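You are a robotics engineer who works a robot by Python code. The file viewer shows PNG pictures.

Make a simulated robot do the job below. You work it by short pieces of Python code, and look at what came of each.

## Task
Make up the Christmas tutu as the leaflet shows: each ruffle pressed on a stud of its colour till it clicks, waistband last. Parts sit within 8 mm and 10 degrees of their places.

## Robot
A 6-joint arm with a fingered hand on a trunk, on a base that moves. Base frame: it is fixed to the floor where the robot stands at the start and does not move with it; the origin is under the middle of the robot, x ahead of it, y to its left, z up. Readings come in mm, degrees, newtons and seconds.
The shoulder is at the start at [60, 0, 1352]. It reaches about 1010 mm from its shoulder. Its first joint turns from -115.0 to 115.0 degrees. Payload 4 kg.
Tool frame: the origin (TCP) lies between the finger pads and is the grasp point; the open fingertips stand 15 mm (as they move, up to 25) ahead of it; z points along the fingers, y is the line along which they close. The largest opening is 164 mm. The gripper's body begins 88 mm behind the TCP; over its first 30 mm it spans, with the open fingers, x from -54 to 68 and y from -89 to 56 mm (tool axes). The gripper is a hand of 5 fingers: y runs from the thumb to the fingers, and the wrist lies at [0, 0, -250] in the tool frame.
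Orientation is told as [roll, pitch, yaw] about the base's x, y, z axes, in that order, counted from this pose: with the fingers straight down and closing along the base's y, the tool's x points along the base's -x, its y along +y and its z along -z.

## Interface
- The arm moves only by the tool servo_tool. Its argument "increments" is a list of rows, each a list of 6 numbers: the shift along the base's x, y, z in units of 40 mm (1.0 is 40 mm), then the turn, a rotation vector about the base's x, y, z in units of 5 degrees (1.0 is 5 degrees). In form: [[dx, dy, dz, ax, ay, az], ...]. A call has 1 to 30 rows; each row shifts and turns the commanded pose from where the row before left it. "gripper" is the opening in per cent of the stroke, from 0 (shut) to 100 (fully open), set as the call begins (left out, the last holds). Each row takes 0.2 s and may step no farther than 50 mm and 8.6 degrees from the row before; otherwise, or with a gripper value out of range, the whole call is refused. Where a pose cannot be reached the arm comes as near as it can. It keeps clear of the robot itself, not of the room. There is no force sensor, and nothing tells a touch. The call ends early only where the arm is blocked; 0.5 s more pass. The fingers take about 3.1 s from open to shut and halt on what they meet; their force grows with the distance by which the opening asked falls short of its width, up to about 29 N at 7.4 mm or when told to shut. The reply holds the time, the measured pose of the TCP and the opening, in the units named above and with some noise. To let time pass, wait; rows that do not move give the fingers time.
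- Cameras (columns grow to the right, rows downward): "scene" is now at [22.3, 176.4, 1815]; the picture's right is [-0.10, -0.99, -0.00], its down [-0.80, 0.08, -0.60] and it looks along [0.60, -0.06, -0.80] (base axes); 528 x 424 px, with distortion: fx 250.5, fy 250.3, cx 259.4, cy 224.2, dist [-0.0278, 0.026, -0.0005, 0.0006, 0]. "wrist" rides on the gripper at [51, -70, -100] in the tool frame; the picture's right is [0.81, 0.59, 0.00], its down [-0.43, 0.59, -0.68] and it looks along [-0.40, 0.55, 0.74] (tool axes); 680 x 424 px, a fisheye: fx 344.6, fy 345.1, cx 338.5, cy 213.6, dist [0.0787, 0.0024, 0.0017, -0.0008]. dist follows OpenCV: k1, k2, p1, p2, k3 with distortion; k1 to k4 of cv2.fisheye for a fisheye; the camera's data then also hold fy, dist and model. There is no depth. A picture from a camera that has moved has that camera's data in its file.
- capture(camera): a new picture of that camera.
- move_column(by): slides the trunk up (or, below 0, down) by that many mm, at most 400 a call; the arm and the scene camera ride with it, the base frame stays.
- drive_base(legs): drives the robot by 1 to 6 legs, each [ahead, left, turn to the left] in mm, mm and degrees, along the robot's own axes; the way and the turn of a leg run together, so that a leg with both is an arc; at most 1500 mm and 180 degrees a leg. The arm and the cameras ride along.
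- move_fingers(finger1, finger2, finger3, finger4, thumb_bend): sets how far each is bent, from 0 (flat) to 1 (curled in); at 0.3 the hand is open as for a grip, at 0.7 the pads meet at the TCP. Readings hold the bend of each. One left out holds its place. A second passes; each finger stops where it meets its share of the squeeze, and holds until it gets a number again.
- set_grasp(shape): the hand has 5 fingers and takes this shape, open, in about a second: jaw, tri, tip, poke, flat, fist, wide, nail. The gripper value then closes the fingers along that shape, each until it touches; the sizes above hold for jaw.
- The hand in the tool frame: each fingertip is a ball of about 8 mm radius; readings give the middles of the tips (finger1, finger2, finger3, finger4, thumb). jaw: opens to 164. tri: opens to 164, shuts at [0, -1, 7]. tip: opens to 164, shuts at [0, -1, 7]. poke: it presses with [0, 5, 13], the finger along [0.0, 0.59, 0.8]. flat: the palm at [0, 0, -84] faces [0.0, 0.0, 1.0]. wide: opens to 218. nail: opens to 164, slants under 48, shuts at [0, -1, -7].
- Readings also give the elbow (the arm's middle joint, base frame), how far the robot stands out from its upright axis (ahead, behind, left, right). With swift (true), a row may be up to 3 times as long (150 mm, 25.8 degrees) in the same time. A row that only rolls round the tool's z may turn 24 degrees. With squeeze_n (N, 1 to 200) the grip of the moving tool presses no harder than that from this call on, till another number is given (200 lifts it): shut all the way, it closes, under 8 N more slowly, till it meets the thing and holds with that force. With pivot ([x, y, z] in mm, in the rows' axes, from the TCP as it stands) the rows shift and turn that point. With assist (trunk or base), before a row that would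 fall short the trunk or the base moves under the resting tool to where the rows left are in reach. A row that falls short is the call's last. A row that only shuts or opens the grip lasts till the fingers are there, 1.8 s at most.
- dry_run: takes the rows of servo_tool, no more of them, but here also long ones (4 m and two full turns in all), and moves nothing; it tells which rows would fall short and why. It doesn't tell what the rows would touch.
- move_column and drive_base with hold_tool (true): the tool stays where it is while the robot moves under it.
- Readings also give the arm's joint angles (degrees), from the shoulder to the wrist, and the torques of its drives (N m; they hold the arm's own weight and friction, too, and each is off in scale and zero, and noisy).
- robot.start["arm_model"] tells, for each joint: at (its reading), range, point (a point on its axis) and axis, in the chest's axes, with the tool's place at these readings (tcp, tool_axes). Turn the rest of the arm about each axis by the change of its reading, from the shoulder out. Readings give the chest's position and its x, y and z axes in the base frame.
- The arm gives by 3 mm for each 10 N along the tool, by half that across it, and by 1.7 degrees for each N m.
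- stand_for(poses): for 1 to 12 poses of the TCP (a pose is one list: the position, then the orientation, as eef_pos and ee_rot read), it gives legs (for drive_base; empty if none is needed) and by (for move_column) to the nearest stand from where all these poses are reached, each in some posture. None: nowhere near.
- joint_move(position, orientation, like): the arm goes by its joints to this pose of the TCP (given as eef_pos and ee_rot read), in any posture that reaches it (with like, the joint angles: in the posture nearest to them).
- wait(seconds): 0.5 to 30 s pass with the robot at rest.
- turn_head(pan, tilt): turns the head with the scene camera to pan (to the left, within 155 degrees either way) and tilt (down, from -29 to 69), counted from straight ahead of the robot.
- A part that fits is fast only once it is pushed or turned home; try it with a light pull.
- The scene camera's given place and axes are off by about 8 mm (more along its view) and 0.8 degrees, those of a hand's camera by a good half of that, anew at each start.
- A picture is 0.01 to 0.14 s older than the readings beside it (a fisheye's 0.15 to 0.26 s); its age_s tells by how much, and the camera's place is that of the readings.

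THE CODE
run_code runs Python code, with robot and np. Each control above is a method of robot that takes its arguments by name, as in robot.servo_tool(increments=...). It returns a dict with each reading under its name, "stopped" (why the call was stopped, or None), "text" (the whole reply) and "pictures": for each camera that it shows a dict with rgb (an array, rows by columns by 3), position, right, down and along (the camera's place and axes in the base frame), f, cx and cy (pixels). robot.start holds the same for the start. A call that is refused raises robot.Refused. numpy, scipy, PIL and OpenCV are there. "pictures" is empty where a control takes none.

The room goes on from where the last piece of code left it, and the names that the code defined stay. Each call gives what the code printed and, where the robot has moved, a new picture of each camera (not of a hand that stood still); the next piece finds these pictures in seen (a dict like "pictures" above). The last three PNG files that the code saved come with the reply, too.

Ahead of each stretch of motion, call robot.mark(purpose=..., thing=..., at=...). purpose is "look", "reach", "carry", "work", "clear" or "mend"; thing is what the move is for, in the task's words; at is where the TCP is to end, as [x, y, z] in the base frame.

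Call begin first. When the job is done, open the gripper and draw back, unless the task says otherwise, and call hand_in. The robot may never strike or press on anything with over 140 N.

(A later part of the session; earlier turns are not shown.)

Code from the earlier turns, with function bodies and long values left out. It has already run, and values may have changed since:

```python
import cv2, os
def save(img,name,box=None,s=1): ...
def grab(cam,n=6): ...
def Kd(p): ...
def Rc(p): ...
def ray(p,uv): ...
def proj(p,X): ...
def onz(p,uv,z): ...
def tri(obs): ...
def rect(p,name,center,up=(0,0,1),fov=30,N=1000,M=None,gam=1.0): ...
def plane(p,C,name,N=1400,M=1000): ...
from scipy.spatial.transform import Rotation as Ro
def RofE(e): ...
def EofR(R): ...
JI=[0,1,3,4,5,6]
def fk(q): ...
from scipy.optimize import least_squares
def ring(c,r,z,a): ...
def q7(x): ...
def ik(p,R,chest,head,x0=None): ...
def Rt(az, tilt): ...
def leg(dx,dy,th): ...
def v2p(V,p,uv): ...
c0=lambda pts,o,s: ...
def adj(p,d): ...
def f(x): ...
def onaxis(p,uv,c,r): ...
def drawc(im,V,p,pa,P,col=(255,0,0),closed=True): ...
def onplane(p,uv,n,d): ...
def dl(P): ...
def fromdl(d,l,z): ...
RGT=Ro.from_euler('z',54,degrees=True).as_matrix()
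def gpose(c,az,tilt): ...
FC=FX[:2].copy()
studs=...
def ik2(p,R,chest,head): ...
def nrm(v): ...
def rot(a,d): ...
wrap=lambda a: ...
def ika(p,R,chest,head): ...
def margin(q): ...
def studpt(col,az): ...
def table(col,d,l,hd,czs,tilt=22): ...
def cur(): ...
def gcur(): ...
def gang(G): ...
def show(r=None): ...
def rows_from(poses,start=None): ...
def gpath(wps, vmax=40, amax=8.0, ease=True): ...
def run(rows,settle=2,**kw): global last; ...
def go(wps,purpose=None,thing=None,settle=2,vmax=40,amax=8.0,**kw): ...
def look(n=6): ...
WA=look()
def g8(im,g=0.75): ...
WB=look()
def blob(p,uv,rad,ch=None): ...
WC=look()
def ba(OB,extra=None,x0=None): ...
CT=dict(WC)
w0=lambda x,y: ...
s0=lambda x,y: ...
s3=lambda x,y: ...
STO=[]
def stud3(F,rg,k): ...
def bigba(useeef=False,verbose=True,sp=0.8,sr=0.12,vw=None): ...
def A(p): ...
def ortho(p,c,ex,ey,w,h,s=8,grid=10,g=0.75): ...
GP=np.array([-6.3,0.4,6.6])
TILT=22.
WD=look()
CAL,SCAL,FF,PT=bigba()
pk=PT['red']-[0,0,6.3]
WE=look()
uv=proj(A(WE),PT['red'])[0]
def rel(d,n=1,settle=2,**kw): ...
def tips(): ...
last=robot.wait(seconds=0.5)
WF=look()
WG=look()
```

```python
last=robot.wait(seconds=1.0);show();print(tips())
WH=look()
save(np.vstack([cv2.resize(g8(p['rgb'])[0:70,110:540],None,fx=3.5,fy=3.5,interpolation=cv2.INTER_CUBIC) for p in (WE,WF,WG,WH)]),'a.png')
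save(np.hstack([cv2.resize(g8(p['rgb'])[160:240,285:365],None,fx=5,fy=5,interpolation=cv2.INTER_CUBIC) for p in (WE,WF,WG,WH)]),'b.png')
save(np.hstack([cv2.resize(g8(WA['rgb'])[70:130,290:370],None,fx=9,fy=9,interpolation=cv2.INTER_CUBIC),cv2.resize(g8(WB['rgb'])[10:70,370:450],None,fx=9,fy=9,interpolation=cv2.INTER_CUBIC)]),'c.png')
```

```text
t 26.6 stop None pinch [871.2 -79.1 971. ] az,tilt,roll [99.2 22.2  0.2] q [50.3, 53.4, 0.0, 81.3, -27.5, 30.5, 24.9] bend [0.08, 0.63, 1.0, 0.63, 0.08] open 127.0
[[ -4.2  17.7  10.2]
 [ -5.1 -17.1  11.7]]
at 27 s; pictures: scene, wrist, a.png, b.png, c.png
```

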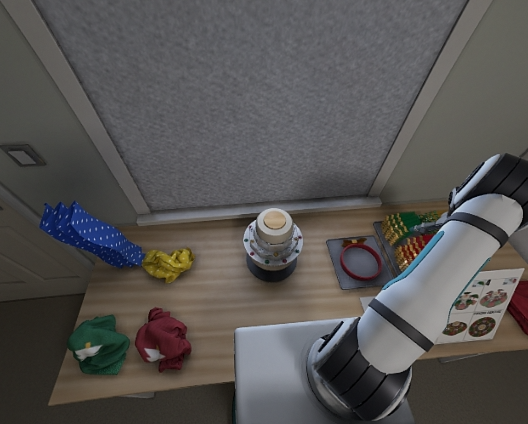

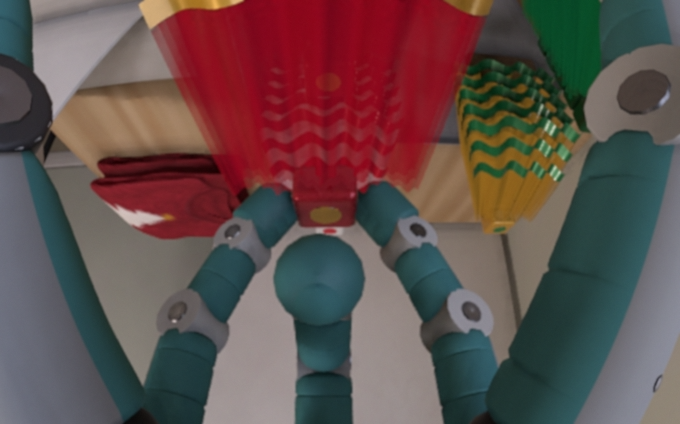

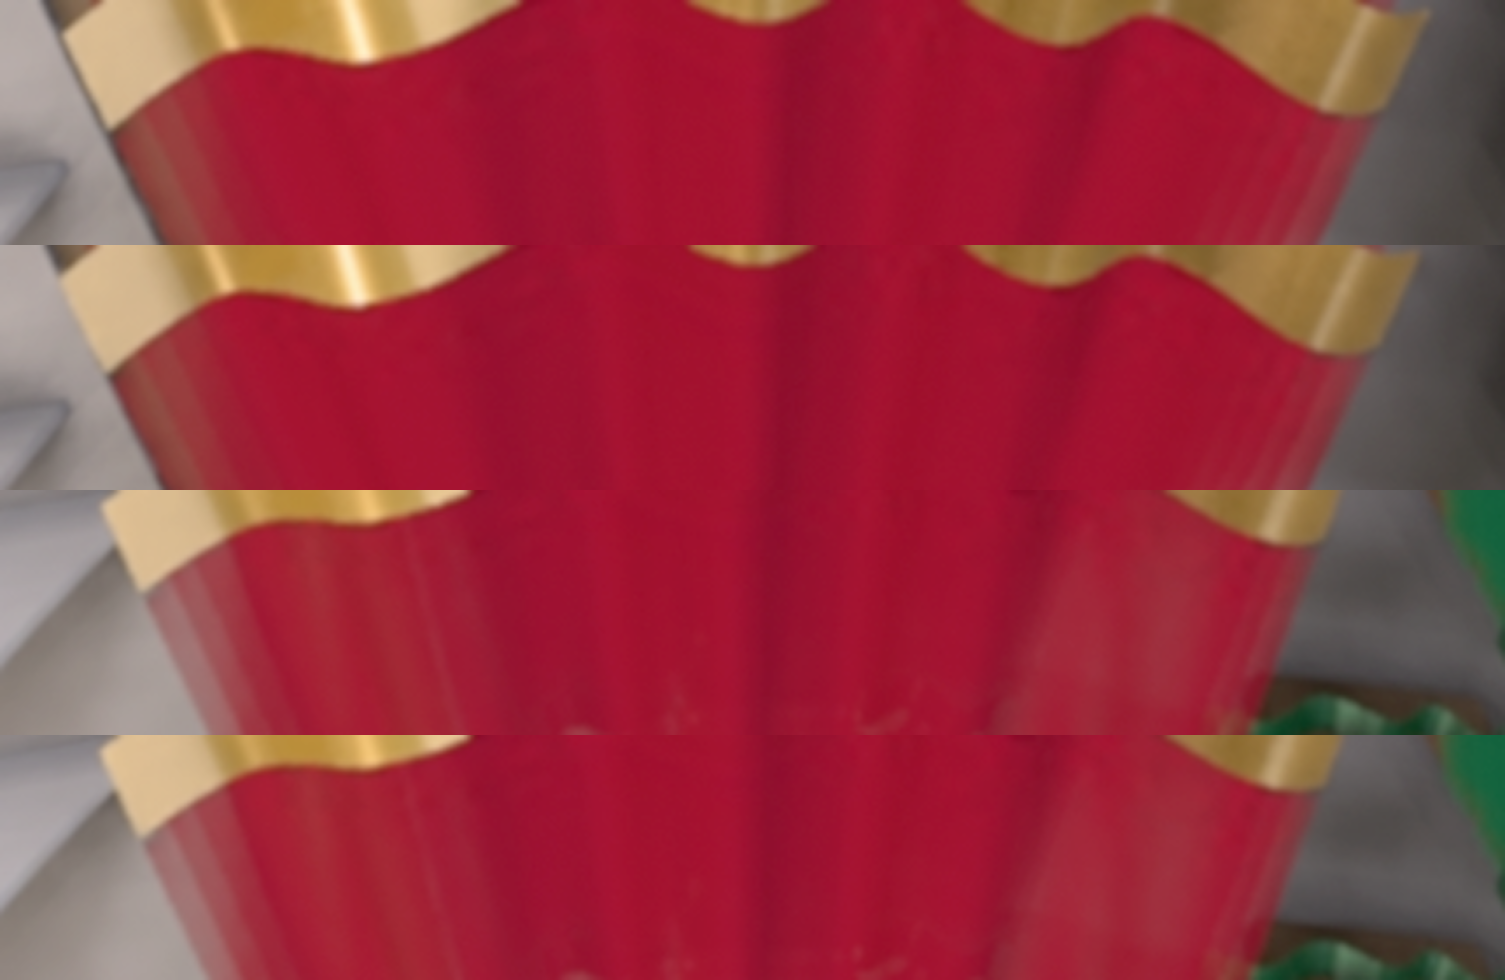

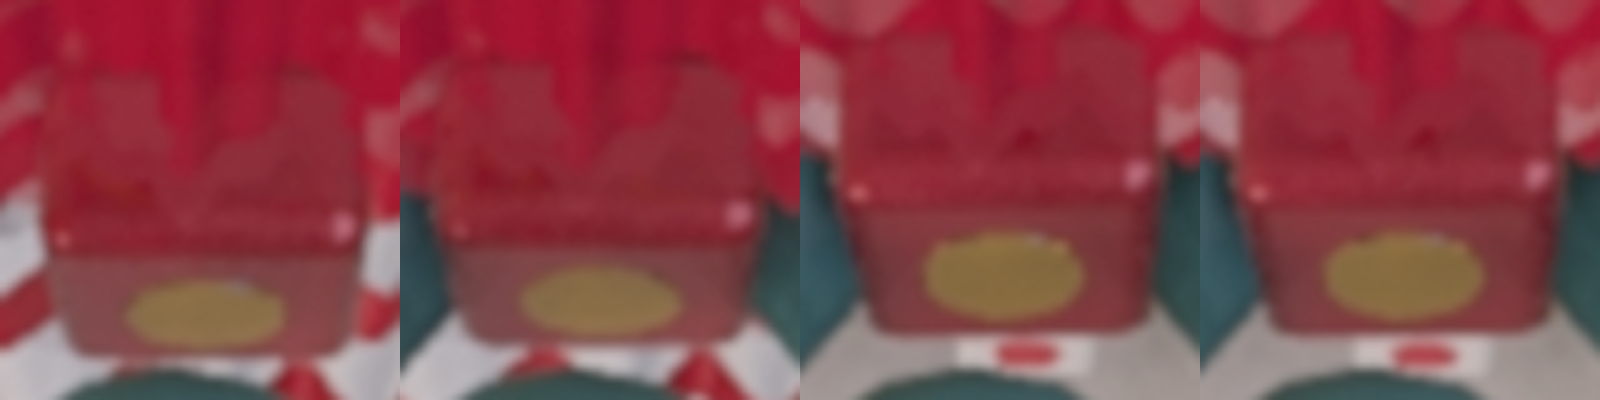

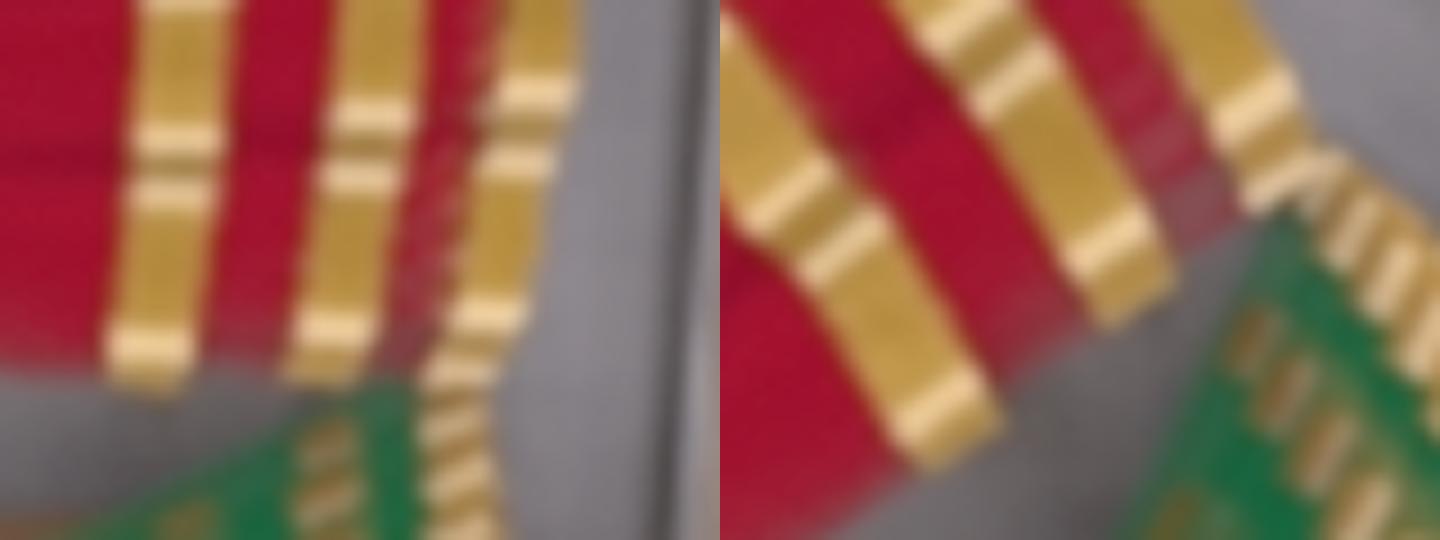

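```python
def Rr(az): # ruffle frame: x outward, y to the picture's right, z down
    return Rt(az,0)
cR,e=tri([(A(WA),c0([(107,382)],[290,70],9)[0]),(A(WB),c0([(210,472)],[370,10],9)[0]),(A(WE),c0([(1382,110)],[110,0],3.5)[0])])
mR=Rr(99).T@(cR-PT['red']);print(mR,e)
v=ray(A(WE),c0([(112,130)],[110,0],3.5))[0];o=A(WE)['position']
for t in np.arange(90,125,5): print(t,Rr(99).T@(o+t*v-PT['red']))
for nm,uv in [('b2',[(283,380),(385,335)]),('b3',[(420,382),(520,218)])]:
    q,e=tri([(A(WA),c0([uv[0]],[290,70],9)[0]),(A(WB),c0([uv[1]],[370,10],9)[0])]);print(nm,Rr(99).T@(q-PT['red']),e)
def dotfit(p,uv,rad=20):
    im=p['rgb'].astype(float);x0,y0=int(uv[0]),int(uv[1]);ys,xs=np.mgrid[y0-14:y0+15,x0-rad:x0+rad+1];a=im[ys,xs]
    ch=a/(a.sum(2,keepdims=True)+1e-6)
    fg=np.median(ch[12:17,rad-4:rad+5].reshape(-1,3),0);bg=np.median(np.r_[ch[12:17,0:2].reshape(-1,3),ch[12:17,-2:].reshape(-1,3)],0)
    d_=fg-bg;w=((ch-bg)@d_)/(d_@d_);off=np.linalg.norm(ch-bg-w[...,None]*d_,axis=2)/np.linalg.norm(d_)
    m=((w>0.5)&(off<0.45)).astype(np.uint8);n,lab=cv2.connectedComponents(m,connectivity=4)
    m=cv2.dilate((lab==lab[14,rad]).astype(np.uint8),np.ones((3,3),np.uint8))>0
    w=np.clip((w-0.2)/0.6,0,1)*m*(off<0.6)
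    u,v=(w*xs).sum()/w.sum(),(w*ys).sum()/w.sum()
    return np.array([u,v,2*np.sqrt((w*(xs-u)**2).sum()/w.sum()),2*np.sqrt((w*(ys-v)**2).sum()/w.sum())])
for p,uv in((WD,(323,150)),(WE,(326,222)),(WF,(325,220)),(WH,(325,214))): print(np.round(dotfit(p,uv),2).tolist())
```

```text
[65.8 51.4 30.4] [array([-0.1,  0.2]), array([0.6, 0.1]), array([-2.1, -0.1])]
90 [ 76.5 -41.   11.8]
95 [ 74.1 -43.4  15.4]
100 [ 71.6 -45.9  19. ]
105 [ 69.2 -48.3  22.7]
110 [ 66.8 -50.7  26.3]
115 [ 64.3 -53.2  29.9]
120 [ 61.9 -55.6  33.6]
b2 [84.2 54.1 37.2] [array([-0.,  0.]), array([-0., -0.])]
b3 [99.2 55.8 41.8] [array([ 0.3, -0.5]), array([0.1, 0.7])]
[323.11, 150.57, 14.94, 9.33]
[325.68, 222.6, 16.09, 7.18]
[324.65, 219.94, 15.92, 7.11]
[325.26, 214.75, 16.25, 8.79]
at 27 s; pictures: none, as the robot has not moved
```

```python
mL=np.array([65.8,-51.7,27.8])
RD=6.42
def dotmodel(cam,c,M):
    a=np.linspace(0,2*np.pi,24,endpoint=False);P=c+RD*(np.cos(a)[:,None]*M[:,0]+np.sin(a)[:,None]*M[:,1])
    uv=proj(cam,P);return np.r_[uv.mean(0),np.sqrt(2)*uv.std(0)]
def CG():
    q=adj(CT,CAL);q['position']=RGT@q['position'];q['right'],q['down'],q['along']=(RGT@Rc(q)).T;return q
print(dotmodel(A(WE),PT['red'],Rr(99)),dotmodel(A(WD),PT['red'],Rr(99)),dotmodel(A(WC),PT['red'],Rr(99)),dotfit(WC,(332,60),16))
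def fitheld(dot,pts,c0_=None,verbose=True):
    # pose of the ruffle in G axes: dot position, and turn (about G's x,y,z) from the level grasp
    cam=CG();M0=Rt(0,TILT).T@Rr(0);c0_=np.array([-6.5,0.4,4.5]) if c0_ is None else c0_
    def f(x):
        M=M0@Ro.from_rotvec(np.radians(x[3:])).as_matrix()
        e=[(dotmodel(cam,x[:3],M)-dot)/[.25,.25,.25,.25],(x[:3]-c0_)/2.0,x[3:]/[4,12,4]]
        for m,uv in pts: e.append((proj(cam,x[:3]+M@m)[0]-uv)/0.8)
        return np.concatenate(e)
    s=least_squares(f,np.r_[c0_,0,0,0]);x=s.x
    if verbose: print('held dot',x[:3],'roll,pitch,yaw',x[3:],'res',np.round(s.fun,1))
    return x[:3],M0@Ro.from_rotvec(np.radians(x[3:])).as_matrix()
cc=lambda x,y:c0([(x,y)],[110,0],3.5)[0]
print('WE expected',RGT@(WE['R'].T@(PT['red']-WE['tcp'])))
fitheld(dotfit(WE,(326,222)),[(mL,cc(112,130)),(mR,cc(1382,110))])
fitheld(dotfit(WF,(325,220)),[(mL,cc(108,373-245)),(mR,cc(1376,348-245))])
HC,HM=fitheld(dotfit(WH,(325,214)),[(mL,cc(141,837-735)),(mR,cc(1323,787-735))])
```

```text
[324.8 221.8  16.8   6.9] [322.3 151.7  15.1   8.9] [332.6  60.1  12.7  10.3] [331.5  59.8  12.6  10.5]
WE expected [-7.8  0.4  1.2]
held dot [-7.7  0.6  0.1] roll,pitch,yaw [-0.   0.2  0.1] res [-0.  -0.2  3.1 -1.4 -0.6  0.1 -2.2 -0.   0.   0.   0.4  0.1 -0.4  0.1]
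held dot [-7.4  0.2  1.3] roll,pitch,yaw [-0.2  0.9 -0.2] res [ 0.  -0.2  3.4 -1.5 -0.5 -0.1 -1.6 -0.1  0.1 -0.1  0.4  0.1 -0.4  0.1]
held dot [-5.7  0.4  2.4] roll,pitch,yaw [ 0.4 -5.5 -1.4] res [ 0.  -0.2  2.3 -0.5  0.4 -0.  -1.1  0.1 -0.5 -0.3  0.2  0.2 -0.2  0.3]
at 27 s; pictures: none, as the robot has not moved
```

```python
def setform(F):
    global FF,FC,studs
    FF=np.array(F);FC=FF[:2].copy();A0=FF[4]
    studs={'green':[(A0+72*k)%360 for k in range(5)],'red':[(A0+36+72*k)%360 for k in range(5)],'gold':[(A0+18+72*k)%360 for k in range(5)],'white':[(A0+54+72*k)%360 for k in range(5)]}
setform(FF)
def pol(r,az,z): return ring(FC,r,z,[az])[0]
def heading(): a=last['chest axes'][0];return np.degrees(np.arctan2(a[1],a[0]))
def simq(ps,chest=None,hd=None,q=None,pr=True):
    chest=np.array(last['chest position']) if chest is None else chest;hd=heading() if hd is None else hd
    q=np.array(last['joint angles'])[JI] if q is None else q;Q=[]
    for p,R in ps:
        o=ika(p,R,chest,hd)
        if not o: print('FAR');return None
        o=[np.r_[s[:3],q[3]+wrap(s[3]-q[3]),s[4],q[5]+wrap(s[5]-q[5])] for s in o]
        q2=min(o,key=lambda s:np.abs(s-q).max());Q.append(q2);q=q2
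    Q=np.array(Q)
    if pr: print('rows',len(Q),'min',Q.min(0),'max',Q.max(0),'end',Q[-1],'margin',round(min(margin(x) for x in Q),1),'maxstep',np.abs(np.diff(Q,axis=0)).max(0) if len(Q)>1 else 0)
    return Q
az=studs['red'][0];print(az,dl([*FC,0]))
wps=[(fromdl(858,-130,1050),102,21),(fromdl(865,150,1128),112,20),(fromdl(868,400,1135),124,20),(pol(135,az,1085),az,20)]
ps=gpath(wps);Q=simq(ps);print(robot.dry_run(increments=rows_from(ps))['text'][:300])
for p,R in ps:
    G=R@RGT.T;c=p+G@GP;print(dl(c)[0],round(np.hypot(*(c[:2]-FC))))
```

```text
132.72088428080116 [[931.8 447.5   0. ]]
rows 22 min [-36.2   5.1  83.6 -29.1  31.2  23.5] max [ 49.6  50.7 129.9 -25.1  46.1  77.3] end [-36.2  17.7 122.2 -29.1  44.6  77.3] margin 17.1 maxstep [5.7 5.4 5.2 1.3 1.4 3.7]
every row is in reach
fingertips at the last pose, as now bent (base frame): [[751.0, 795.0, 1066.0], [781.0, 687.0, 1080.0], [738.0, 706.0, 1125.0], [755.0, 662.0, 1080.0], [640.0, 705.0, 1070.0]]
[ 852.5 -190.6  987. ] 643
[ 854.9 -166.8 1018.1] 619
[ 857.3 -138.3 1044.8] 591
[ 859.8 -104.  1063.3] 556
[ 861.4  -68.  1078.9] 520
[ 862.5  -31.2 1092.3] 484
[ 863.2    6.3 1103.7] 446
[ 863.7   44.3 1113.2] 409
[ 864.1   82.8 1120.6] 371
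[ 864.5  121.6 1125.8] 333
[ 865.2  160.7 1128.5] 294
[ 866.1  199.9 1130.3] 256
[ 867.1  239.  1131.9] 218
[ 867.9  278.2 1133.1] 181
[ 868.5  317.4 1134.1] 145
[ 868.6  356.6 1134.7] 111
[ 868.1  395.8 1135. ] 82
[ 866.6  434.7 1131.7] 66
[ 864.   472.5 1121.6] 72
[ 860.7  508.9 1107.6] 94
[ 856.9  544.5 1091.6] 123
[ 855.2  558.6 1085. ] 135
at 27 s; pictures: scene, wrist
```

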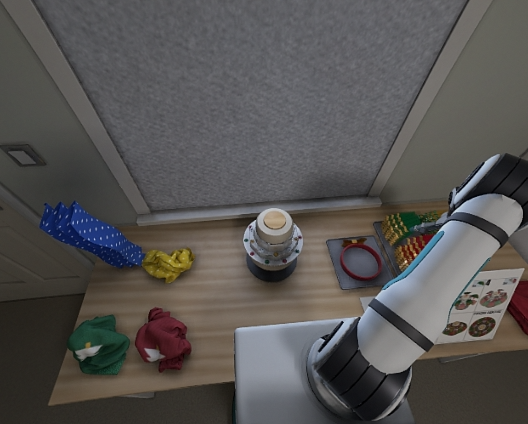

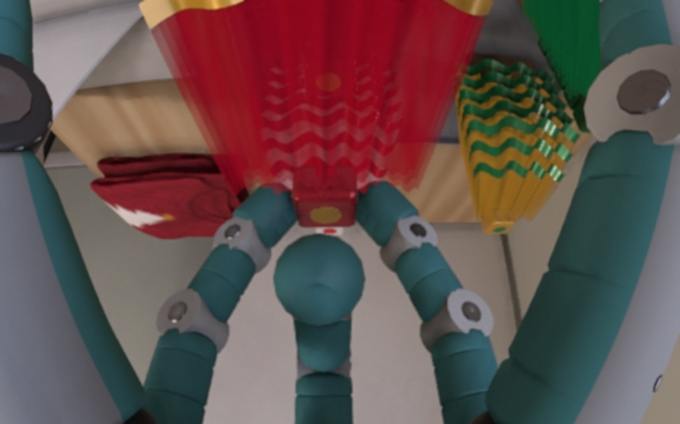

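```python
robot.mark(purpose='carry',thing='red ruffle',at=[float(v) for v in gpose(pol(103.4,az,953),az,20)[0]])
run(rows_from(ps),3);show();print(tips())
WI=look(8)
save(g8(WI['rgb']),'b.png',None,2)
```

```text
t 32.3 stop None pinch [ 768.5  675.3 1084.7] az,tilt,roll [132.5  20.   -0.1] q [-35.7, 17.6, 0.0, 122.2, -29.0, 44.5, 77.1] bend [0.08, 0.63, 1.0, 0.63, 0.08] open 127.0
[[ -4.2  17.7  10.2]
 [ -5.1 -17.1  11.7]]
at 32 s; pictures: scene, wrist, b.png
```

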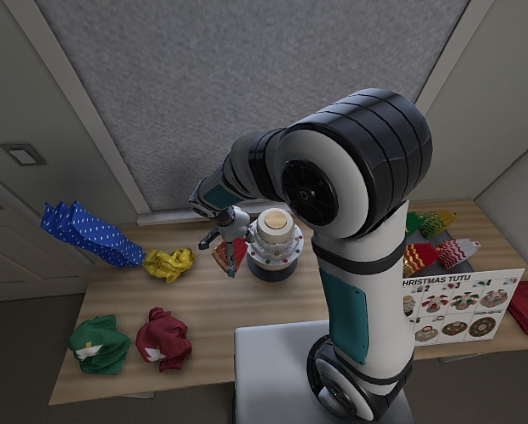

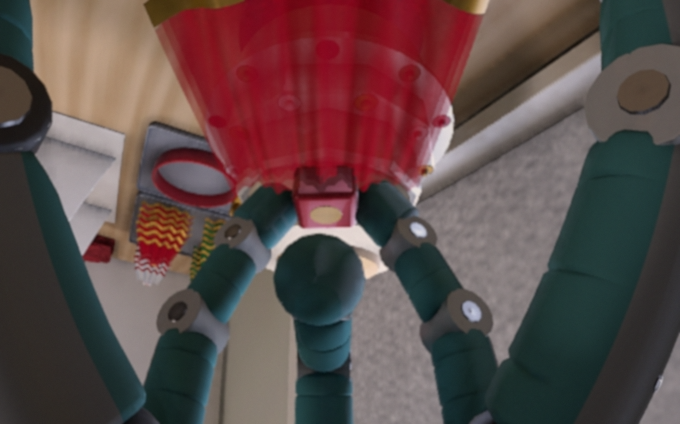

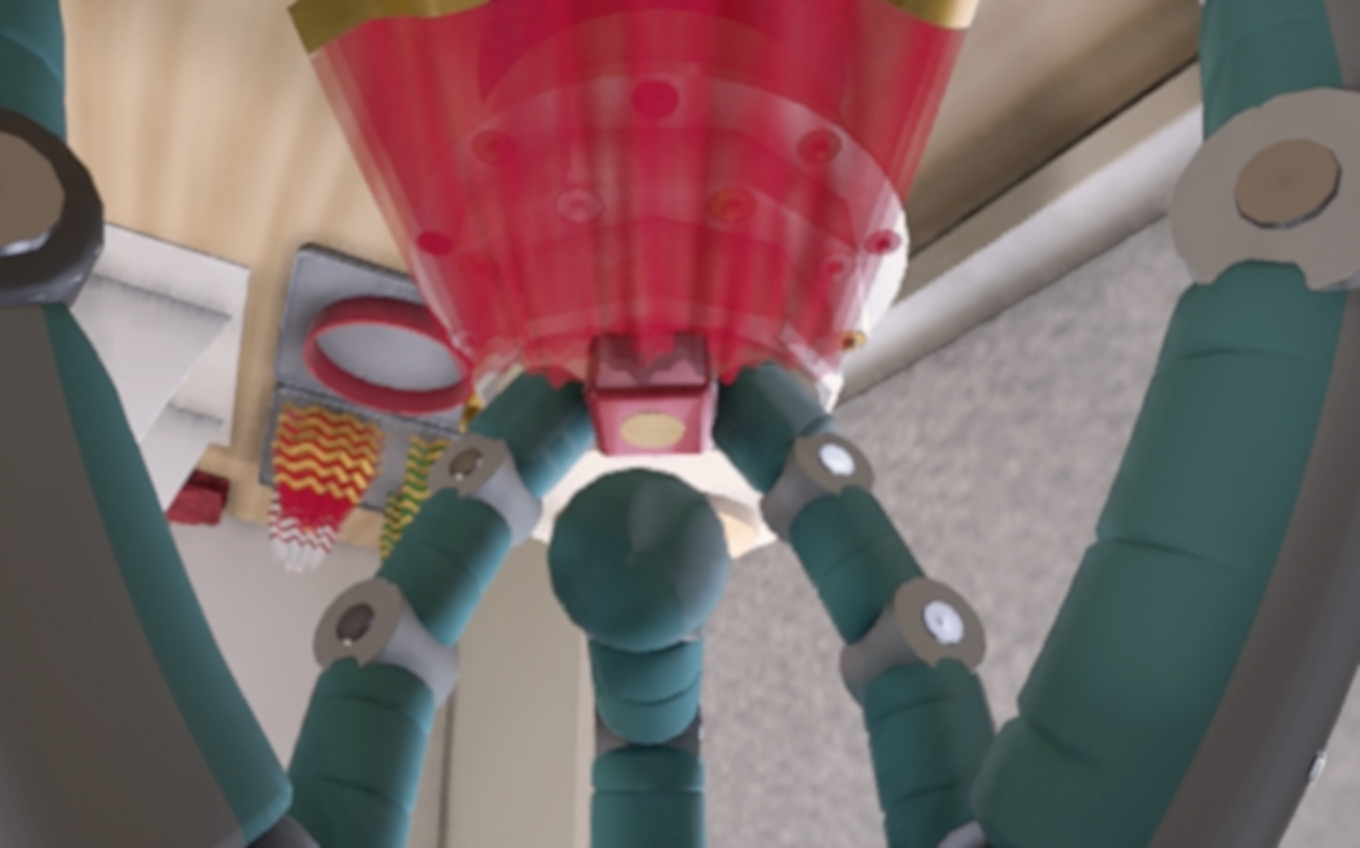

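```python
def enh(p,ch=(1,2),sig=14,gain=260):
    a=np.log(p['rgb'].astype(np.float32)[...,list(ch)].mean(2)+4)
    a=a-cv2.GaussianBlur(a,(0,0),sig)
    q=dict(p);q['rgb']=np.repeat(np.clip(128+gain*a,0,255).astype(np.uint8)[...,None],3,2);return q
def overlay(p,box,s,name,F=None,E=None):
    F=FF if F is None else F
    im=cv2.resize((E or enh(p))['rgb'][box[1]:box[3],box[0]:box[2]],None,fx=s,fy=s,interpolation=cv2.INTER_CUBIC)
    for rg in 'LU':
        for k in range(10):
            P=stud3(F,rg,k)
            if (P[:2]-F[:2])@(p['position'][:2]-F[:2])<0: continue
            uv=(proj(A(p),P)[0]-box[:2]+.5)*s-.5
            cv2.drawMarker(im,tuple(int(round(v)) for v in uv),(255,0,0),cv2.MARKER_CROSS,10,1);cv2.putText(im,f'{rg}{k}',(int(uv[0])+25,int(uv[1])-25),0,0.5,(255,255,0))
    save(im,name)
overlay(WI,(190,10,470,200),5,'a.png')
```

```text
at 32 s; pictures: a.png
```

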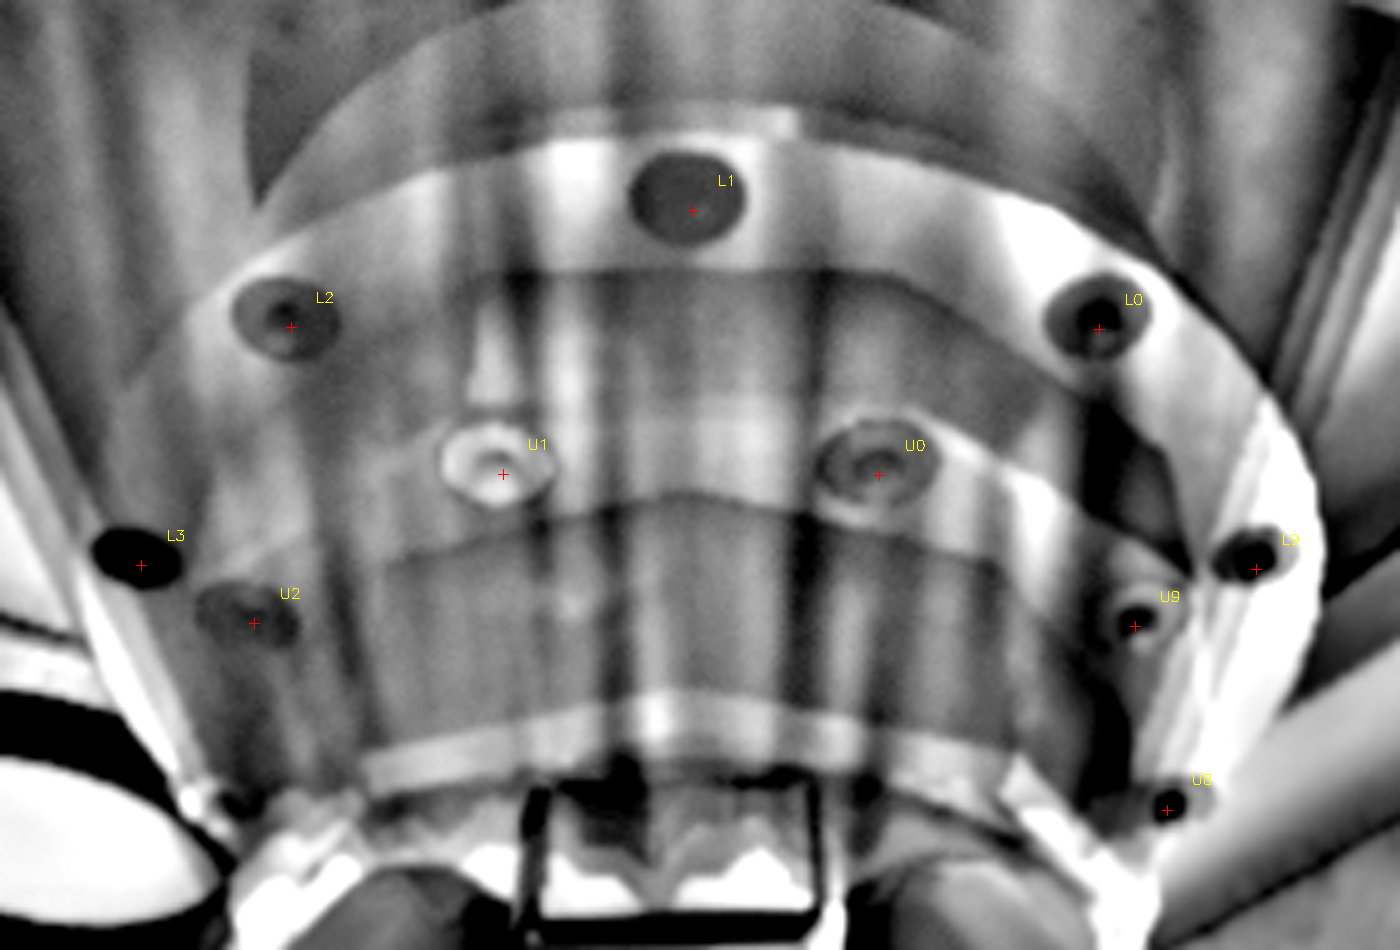

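```python
def addst(p,box,s,d):
    for k,uv in d.items(): STO.append((p,k[0],int(k[1:]),c0([uv],box[:2],s)[0]))
addst(WI,(190,10),5,dict(L1=(688,199),L2=(287,318),L0=(1098,317),L3=(137,557),L9=(1254,555),U1=(498,464),U0=(878,464),U2=(247,615)))
CAL,SCAL,F_,PT=bigba(verbose=False);setform(F_);print(PT['red'])
az=studs['red'][0]
go([(pol(112,az,FF[3]+55),az,20)],settle=3,vmax=25);show()
WJ=look(8)
overlay(WJ,(150,40,510,260),4,'a.png')
save(g8(WJ['rgb']),'b.png',None,2)
S4=grab('scene',6);save(g8(S4['rgb']),'c.png',(195,180,315,290),9)
```

```text
cost 58.0 cal [4.5, 0.46, 6.62, 0.11, 0.51, -0.05] sd [0.67, 2.75, 2.28, 0.14, 0.14, 0.12]
scene [ 6.  -3.3 -7.2 -0.4 -0.2 -0.5] form [860.5 575.2 103.6 945.1  96.7  85.4 975.5] [1.4 1.3 0.4 3.4 0.2 0.4 3.4]
[873.8 -80.1 920.2]
t 34.0 stop None pinch [ 781.8  656.4 1000. ] az,tilt,roll [132.5  20.   -0.1] q [-32.7, 28.7, 0.0, 122.4, -37.3, 34.1, 84.6] bend [0.08, 0.63, 1.0, 0.63, 0.09] open 127.0
at 34 s; pictures: scene, wrist, a.png, b.png, c.png
```

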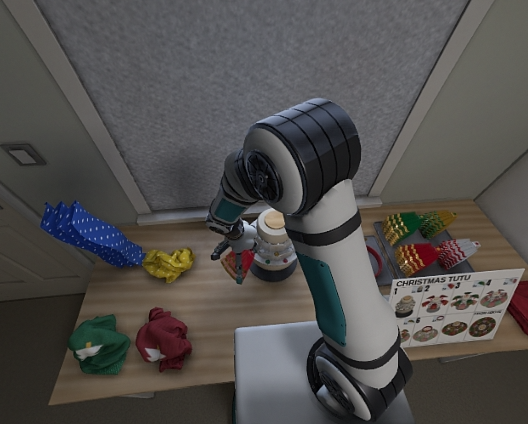

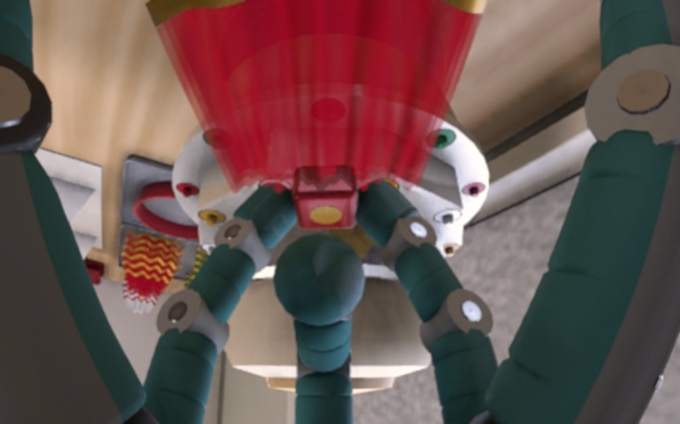

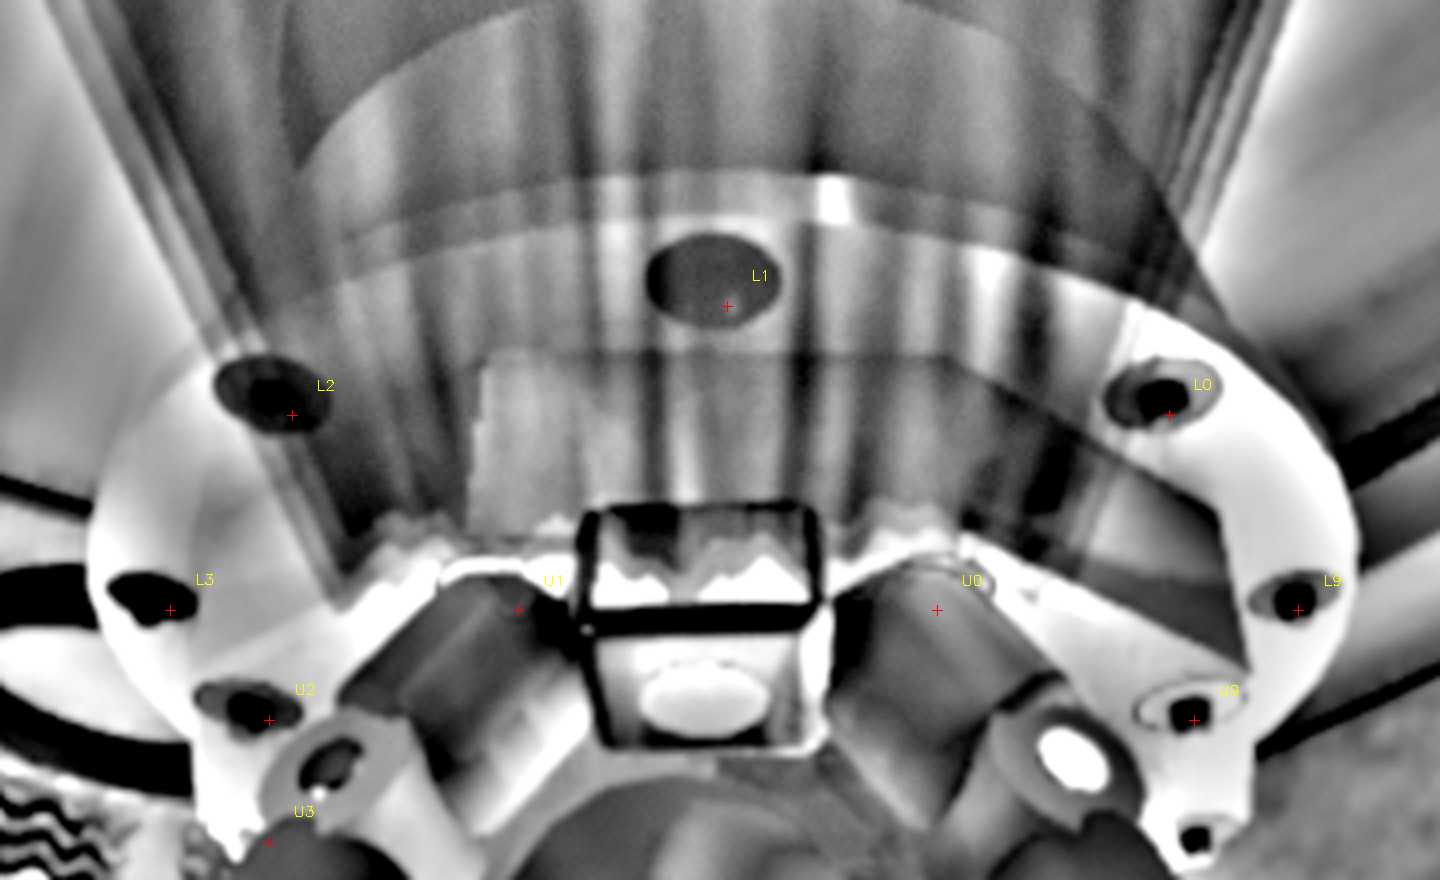

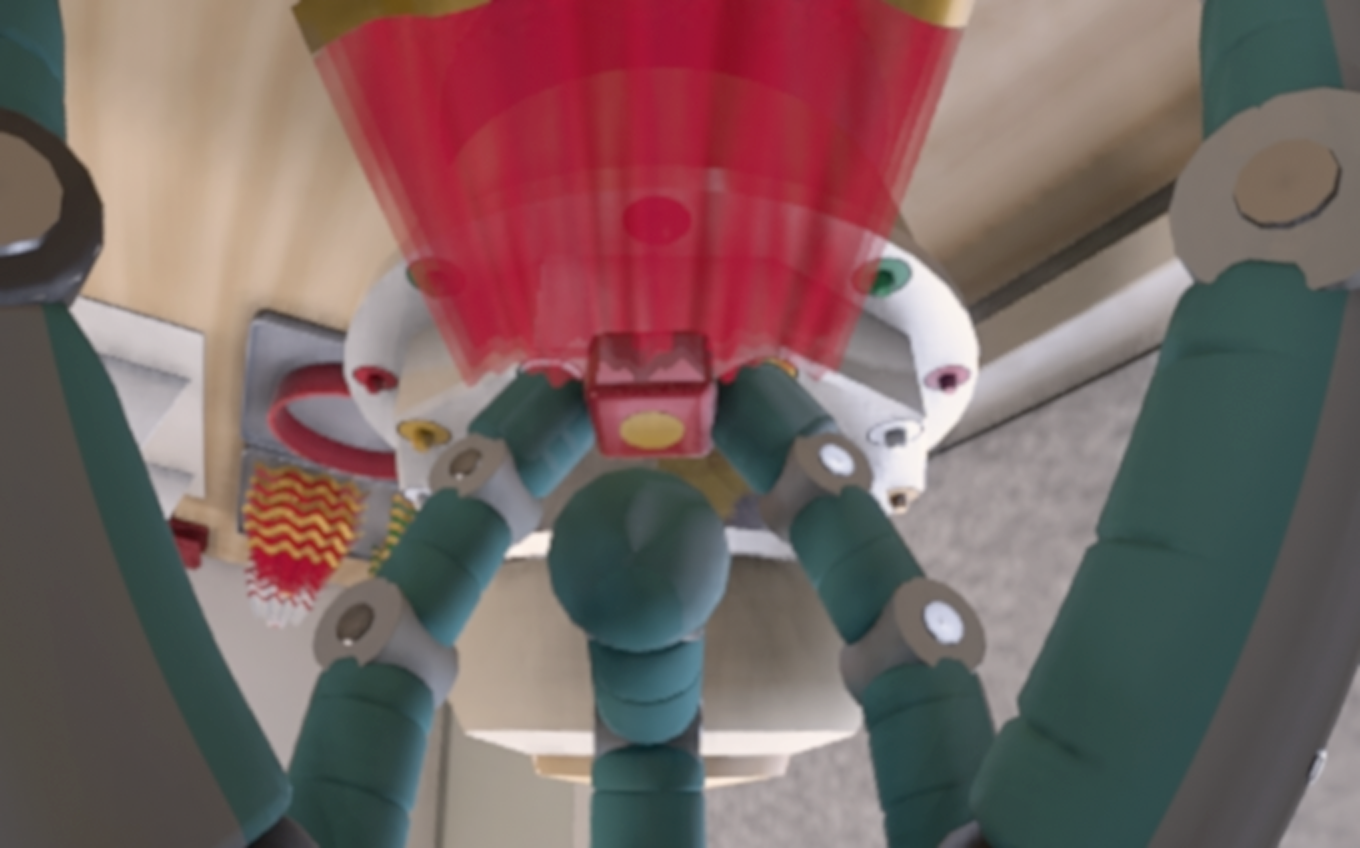

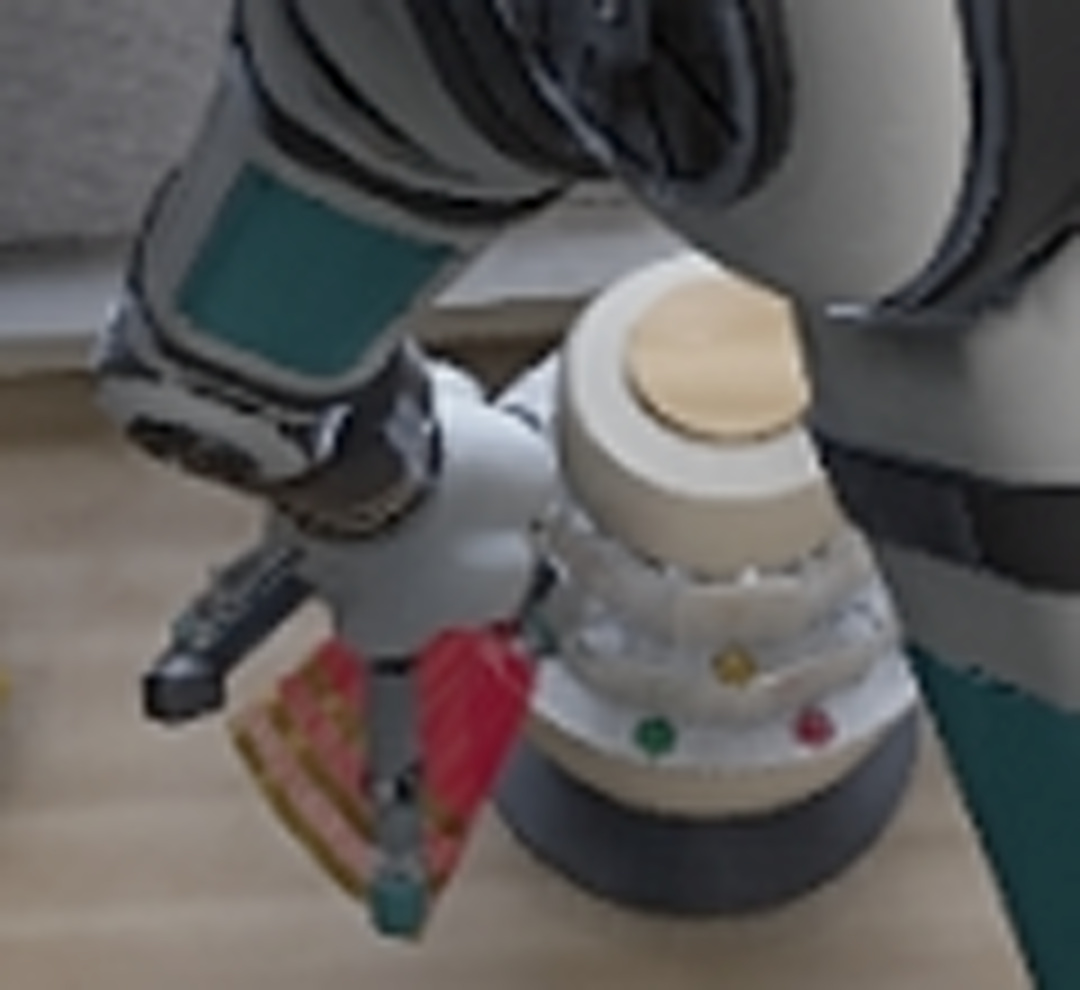

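```python
addst(WJ,(150,40),4,dict(L1=(713,280),L2=(272,394),L0=(1163,394),L3=(153,596),L9=(1294,596),U2=(248,705),U9=(1190,705)))
CAL,SCAL,F_,PT=bigba(verbose=False);setform(F_);print(PT['red'])
def pnp(p,F=None,sp=1.5,sr=0.25,obs=None,verbose=True):
    F=FF if F is None else F
    ob=obs or [(rg,k,uv) for q,rg,k,uv in STO if q is p]
    def f(d): 
        c=adj(p,CAL+d);return np.r_[d[:3]/sp,d[3:]/sr,np.concatenate([(proj(c,stud3(F,rg,k))[0]-uv)/0.35 for rg,k,uv in ob])]
    s=least_squares(f,np.zeros(6),loss='soft_l1',f_scale=2)
    if verbose: print('pnp',np.round(s.x,2).tolist(),'res',np.round(s.fun[6:]*.35,1).tolist())
    return adj(p,CAL+s.x)
for p in (WI,WJ):
    c=pnp(p);print(p['R'].T@(p['position']-p['tcp']))
    Rg=Rc(c)@Rc(CG()).T;tg=c['position']-Rg@CG()['position'];print('G origin by picture - reading',tg-p['tcp'],np.degrees(Ro.from_matrix(Rg@(p['R']@RGT.T).T).as_rotvec()))
save(g8(WJ['rgb'])[0:70,110:540],'a.png',None,3.5)
save(g8(WJ['rgb'])[110:270,410:500],'b.png',None,8)
print(dotfit(WJ,(325,214)))
```

```text
cost 42.3 cal [3.2, -2.12, 6.84, 0.18, 0.97, -0.2] sd [0.53, 2.72, 2.21, 0.12, 0.12, 0.1]
scene [ 3.5  0.1 -5.8 -0.4 -0.  -0.7] form [857.5 576.8 103.6 942.   96.9  85.5 972.6] [0.9 1.1 0.3 3.3 0.1 0.3 3.3]
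[872.7 -78.5 917.3]
pnp [-0.41, -0.99, -1.44, -0.11, 0.1, 0.11] res [0.1, -0.2, -0.1, -0.1, -0.3, -0.1, 0.2, 0.1, 0.2, 0.5, -0.1, -0.1, -0.0, -0.2, 0.1, 0.1]
[  49.5  -68.7 -100. ]
G origin by picture - reading [-0.2 -0.3  0.5] [ 0.1 -0.1  0.2]
pnp [0.16, 0.78, 1.6, -0.02, -0.01, 0.03] res [0.0, 0.1, 0.1, 0.0, -0.1, -0.1, -0.2, -0.1, 0.1, -0.0, 0.2, 0.0, -0.1, 0.1]
[ 50.9 -68.6 -98.6]
G origin by picture - reading [ 3.  -1.8 -0.9] [ 0. -0.  0.]
[325.4 214.2  16.4   9.7]
at 34 s; pictures: a.png, b.png
```

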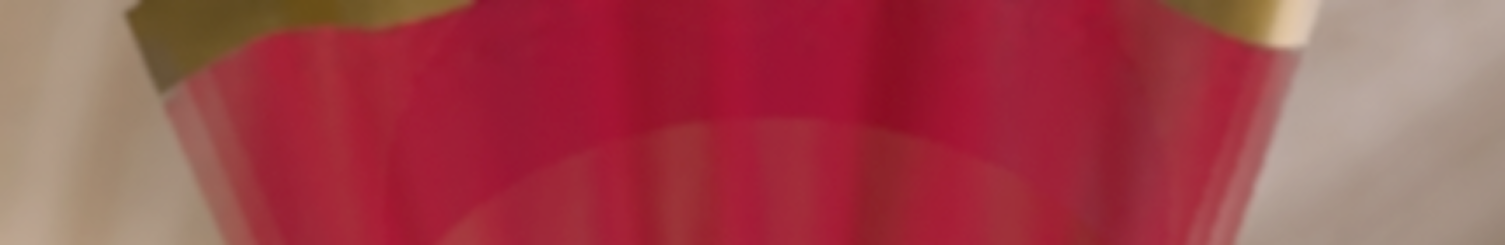

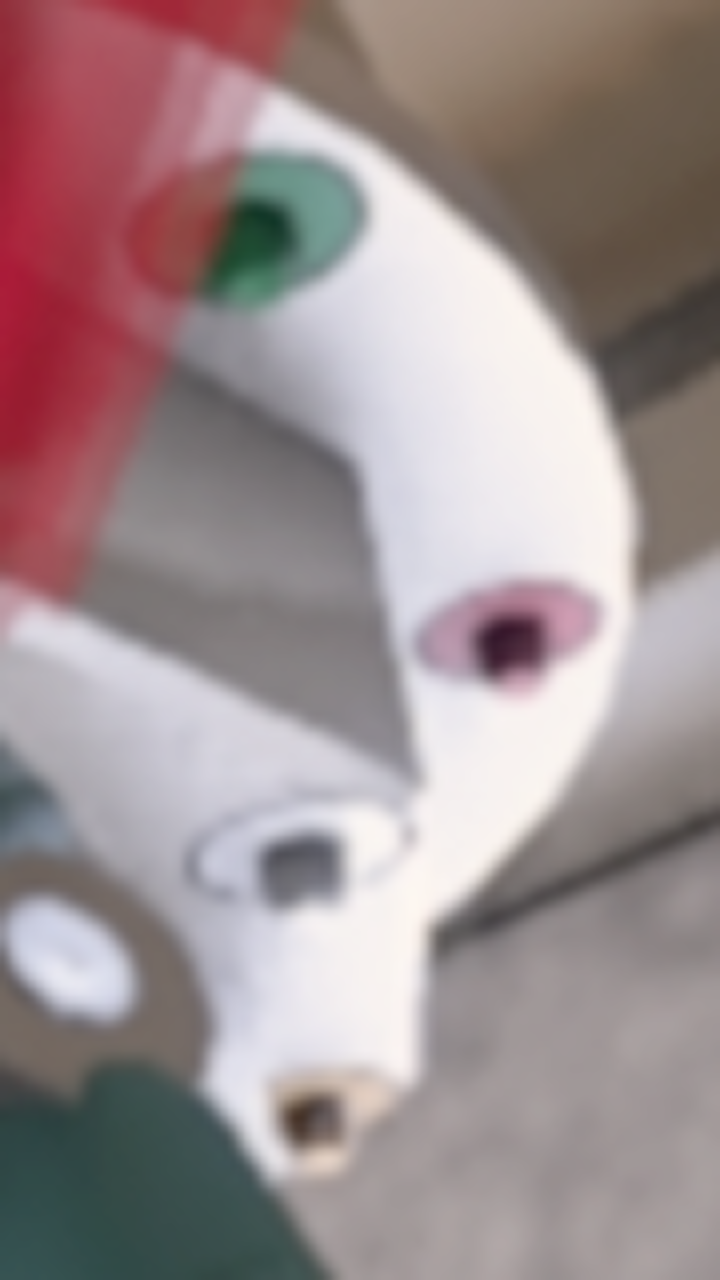

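```python
d_=dotfit(WJ,(325,214))
HC,HM=fitheld(d_,[(mL,cc(163,97)),(mR,cc(1302,46))],c0_=np.array([-5.5,0.4,2.5]))
cJ=pnp(WJ,verbose=False)
# form profile from this view
def axpt(uv,r): return onaxis(cJ,uv,FC,r)
def sil(uv):
    v=ray(cJ,uv)[0];o=cJ['position'][:2]-FC;t=-(o@v[:2])/(v[:2]@v[:2]);P=cJ['position']+t*v;return np.hypot(*(P[:2]-FC)),P[2]
print('torso sil',sil((225,350)),sil((431,352)),'cap',sil((267,380)),sil((394,379)))
print('torso top',axpt((400,366),62),'collar',axpt((380,265),75),axpt((380,278),66))
def onaz(uv,az):
    n=np.array([-np.sin(np.radians(az)),np.cos(np.radians(az)),0]);P=onplane(cJ,uv,n,np.r_[FC,0]@n)[0];return np.hypot(*(P[:2]-FC)),P[2]
az=studs['red'][0]
print('wall foot',np.hypot(*(onz(cJ,(328,128),FF[3]-0.5)[0][:2]-FC)),'rim',np.hypot(*(onz(cJ,(328,94),FF[3]-0.5)[0][:2]-FC)))
print('tier2 vertex',onaz((410+358/8,110+460/8),az-54),onaz((410+420/8,110+790/8),az-54))
print('peg top',onaz((410+520/8,110+685/8),az-72),onaz((410+305/8,110+915/8),az-54))
# finger joints
cg=CG()
for nm,a,pts in(('f4',-108,[(233,231),(177,312)]),('f2',108,[(418,230),(471,311)])):
    u=np.array([np.cos(np.radians(a)),np.sin(np.radians(a)),0]);n=np.array([-u[1],u[0],0]);n*=np.sign(n@cg['position'])
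    Pp=onplane(cg,pts,n,8.5);print(nm,np.c_[Pp@u,Pp[:,2]])
print(cg['position'],[ (v, np.degrees(np.arctan2(-ray(cg,(323,v))[0][0],ray(cg,(323,v))[0][2])).round(1)) for v in (234,280,325,350,372,400)])
```

```text
held dot [-5.3  0.5  3.3] roll,pitch,yaw [ 0.3 -9.2 -1.8] res [ 0.  -0.1  1.8 -0.5  0.1  0.   0.4  0.1 -0.8 -0.4  0.1  0.1 -0.1  0.1]
torso sil (np.float64(64.52017912348468), np.float64(1045.6443627674946)) (np.float64(62.74366095007674), np.float64(1046.1832480864216)) cap (np.float64(38.32239552736682), np.float64(1061.6282240569178)) (np.float64(39.60144221557805), np.float64(1060.860698730118))
torso top [ 848.4  638.1 1055. ] collar [ 827.5  645.5 1009.2] [ 835.1  638.8 1012.5]
wall foot 89.62502449304476 rim 113.449931032884
tier2 vertex (np.float64(95.75993910600623), np.float64(941.9891948854074)) (np.float64(95.43444188601903), np.float64(970.877620948216))
peg top (np.float64(103.73502741676904), np.float64(947.6585444697425)) (np.float64(85.36454298038755), np.float64(977.9961834758719))
f4 [[ 30.9  -9.7]
 [ 44.4 -41. ]]
f2 [[ 32.6  -8.4]
 [ 45.7 -40. ]]
[ 83.5   3.3 -93.5] [(234, np.float64(45.8)), (280, np.float64(53.4)), (325, np.float64(60.7)), (350, np.float64(64.8)), (372, np.float64(68.3)), (400, np.float64(72.7))]
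at 34 s; pictures: none, as the robot has not moved
```

```python
from scipy.ndimage import map_coordinates
def grads(p,sig=0.8):
    L=np.log(cv2.GaussianBlur(p['rgb'].astype(np.float32),(0,0),sig)+6)
    return cv2.Sobel(L,cv2.CV_32F,1,0,ksize=3)/8,cv2.Sobel(L,cv2.CV_32F,0,1,ksize=3)/8
def circ(cam,c,r,n=40):
    a=np.linspace(0,2*np.pi,n,endpoint=False);uv=proj(cam,c+r*np.c_[np.cos(a),np.sin(a),0*a])
    t=np.roll(uv,-1,0)-np.roll(uv,1,0);nn=np.c_[t[:,1],-t[:,0]];nn/=np.linalg.norm(nn,axis=1,keepdims=True)
    return uv,nn
def findc(G,cam,c,r,rng=9):
    uv,nn=circ(cam,c,r)
    def score(sh):
        P=uv[None]+sh[:,None];mx=P[...,0].astype(np.float32);my=P[...,1].astype(np.float32)
        g=cv2.remap(G[0],mx,my,cv2.INTER_CUBIC)*nn[None,:,0,None]+cv2.remap(G[1],mx,my,cv2.INTER_CUBIC)*nn[None,:,1,None]
        g=g/(np.linalg.norm(g,axis=2,keepdims=True)+0.04)
        return np.linalg.norm(g.mean(1),axis=1)
    s=np.arange(-rng,rng+.01,0.5);sh=np.array(np.meshgrid(s,s)).reshape(2,-1).T;sc=score(sh);b=sh[sc.argmax()]
    s=np.arange(-1.2,1.21,0.1);sh=b+np.array(np.meshgrid(s,s)).reshape(2,-1).T;sc=score(sh);w=np.maximum(sc-0.93*sc.max(),0);b=(sh*w[:,None]).sum(0)/w.sum()
    return proj(cam,c)[0]+b,sc.max(),uv+b
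PLACED={}   # (ring,k) -> dot position
OCC=np.zeros((424,680),np.uint8)
for poly in ([(0,0),(45,0),(58,150),(150,400),(150,424),(0,424)],[(598,0),(680,0),(680,424),(490,424),(580,130)],[(292,165),(360,165),(362,183),(395,183),(440,225),(498,310),(500,424),(145,424),(155,310),(213,225),(255,185),(292,185)]):
    cv2.fillPoly(OCC,[np.array(poly)],1)
def landmarks():
    out={}
    for rg in 'LU':
        for k in range(10):
            out[(rg,k)]=(PLACED[(rg,k)],RD) if (rg,k) in PLACED else (stud3(FF,rg,k),8.0)
    return out
def locate(p,name=None,rng=9,thr=0.3,skip=(),box=(130,10,530,280),verbose=True,cam0=None):
    G=grads(p);cam=cam0 or A(p);LM=landmarks();ob=[]
    ca=np.degrees(np.arctan2(*(cam['position'][:2]-FC)[::-1]))
    for it in range(2):
        ob=[]
        for key,(c,r) in LM.items():
            a=np.degrees(np.arctan2(*(c[:2]-FC)[::-1]))
            if abs(wrap(a-ca))>76 or key in skip: continue
            uv=proj(cam,c)[0]
            if not(8<uv[0]<672 and 8<uv[1]<416) or OCC[int(uv[1]),int(uv[0])]: continue
            u,s,cont=findc(G,cam,c,r,rng if it==0 else 2.5)
            if s>thr: ob.append((key,c,u,s,cont))
        def f(d):
            c_=adj(p,CAL+d);return np.r_[d[:3]/2.0,d[3:]/0.2,np.concatenate([(proj(c_,c)[0]-u)/0.4*min(1,s/0.6) for key,c,u,s,_ in ob])]
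        d=np.zeros(6)
        for fs in (4,1.5): d=least_squares(f,d,loss='cauchy',f_scale=fs).x
        cam=adj(p,CAL+d)
    if verbose: print('loc',np.round(d,2).tolist(),' '.join(f"{k[0]}{k[1]}:{s:.2f}{np.round(u-proj(cam,c)[0],1).tolist()}" for k,c,u,s,_ in ob))
    if name:
        s_=3.5;im=cv2.resize(g8(p['rgb'],0.65)[box[1]:box[3],box[0]:box[2]],None,fx=s_,fy=s_,interpolation=cv2.INTER_CUBIC)
        for key,c,u,s,cont in ob:
            for q in circ(cam,c,LM[key][1],16)[0]: cv2.circle(im,tuple(int(round(v)) for v in (q-box[:2]+.5)*s_-.5),1,(0,255,255),-1)
        save(im,name)
    p['cam']=cam;p['ob']=ob
    Rg=Rc(cam)@Rc(CG()).T;tg=cam['position']-Rg@CG()['position'];p['Rg'],p['tg']=Rg,tg
    return Rg,tg
for p,n in((WI,'a.png'),(WJ,'b.png')):
    Rg,tg=locate(p,n);print(tg-p['tcp'])
```

```text
loc [0.86, -0.9, -1.05, -0.01, -0.12, 0.02] L0:0.82[0.5, 0.1] L1:0.84[-0.0, 0.0] L2:0.73[0.1, 0.4] L3:0.87[-0.0, 0.0] L9:0.85[0.2, -0.4] U0:0.63[-0.2, -0.0] U1:0.66[-0.5, 0.1] U2:0.66[0.2, -0.4] U9:0.37[-1.0, 3.3]
[0.6 0.1 0.2]
loc [0.08, 0.44, 1.41, -0.09, 0.03, 0.03] L0:0.82[0.1, -0.1] L1:0.84[-0.0, 0.3] L2:0.78[0.3, -0.1] L3:0.92[-0.1, 0.1] L9:0.86[0.2, -0.4] U2:0.86[-0.2, -0.0] U9:0.33[-1.0, 2.6]
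[ 2.9 -1.6 -1. ]
at 34 s; pictures: a.png, b.png
```

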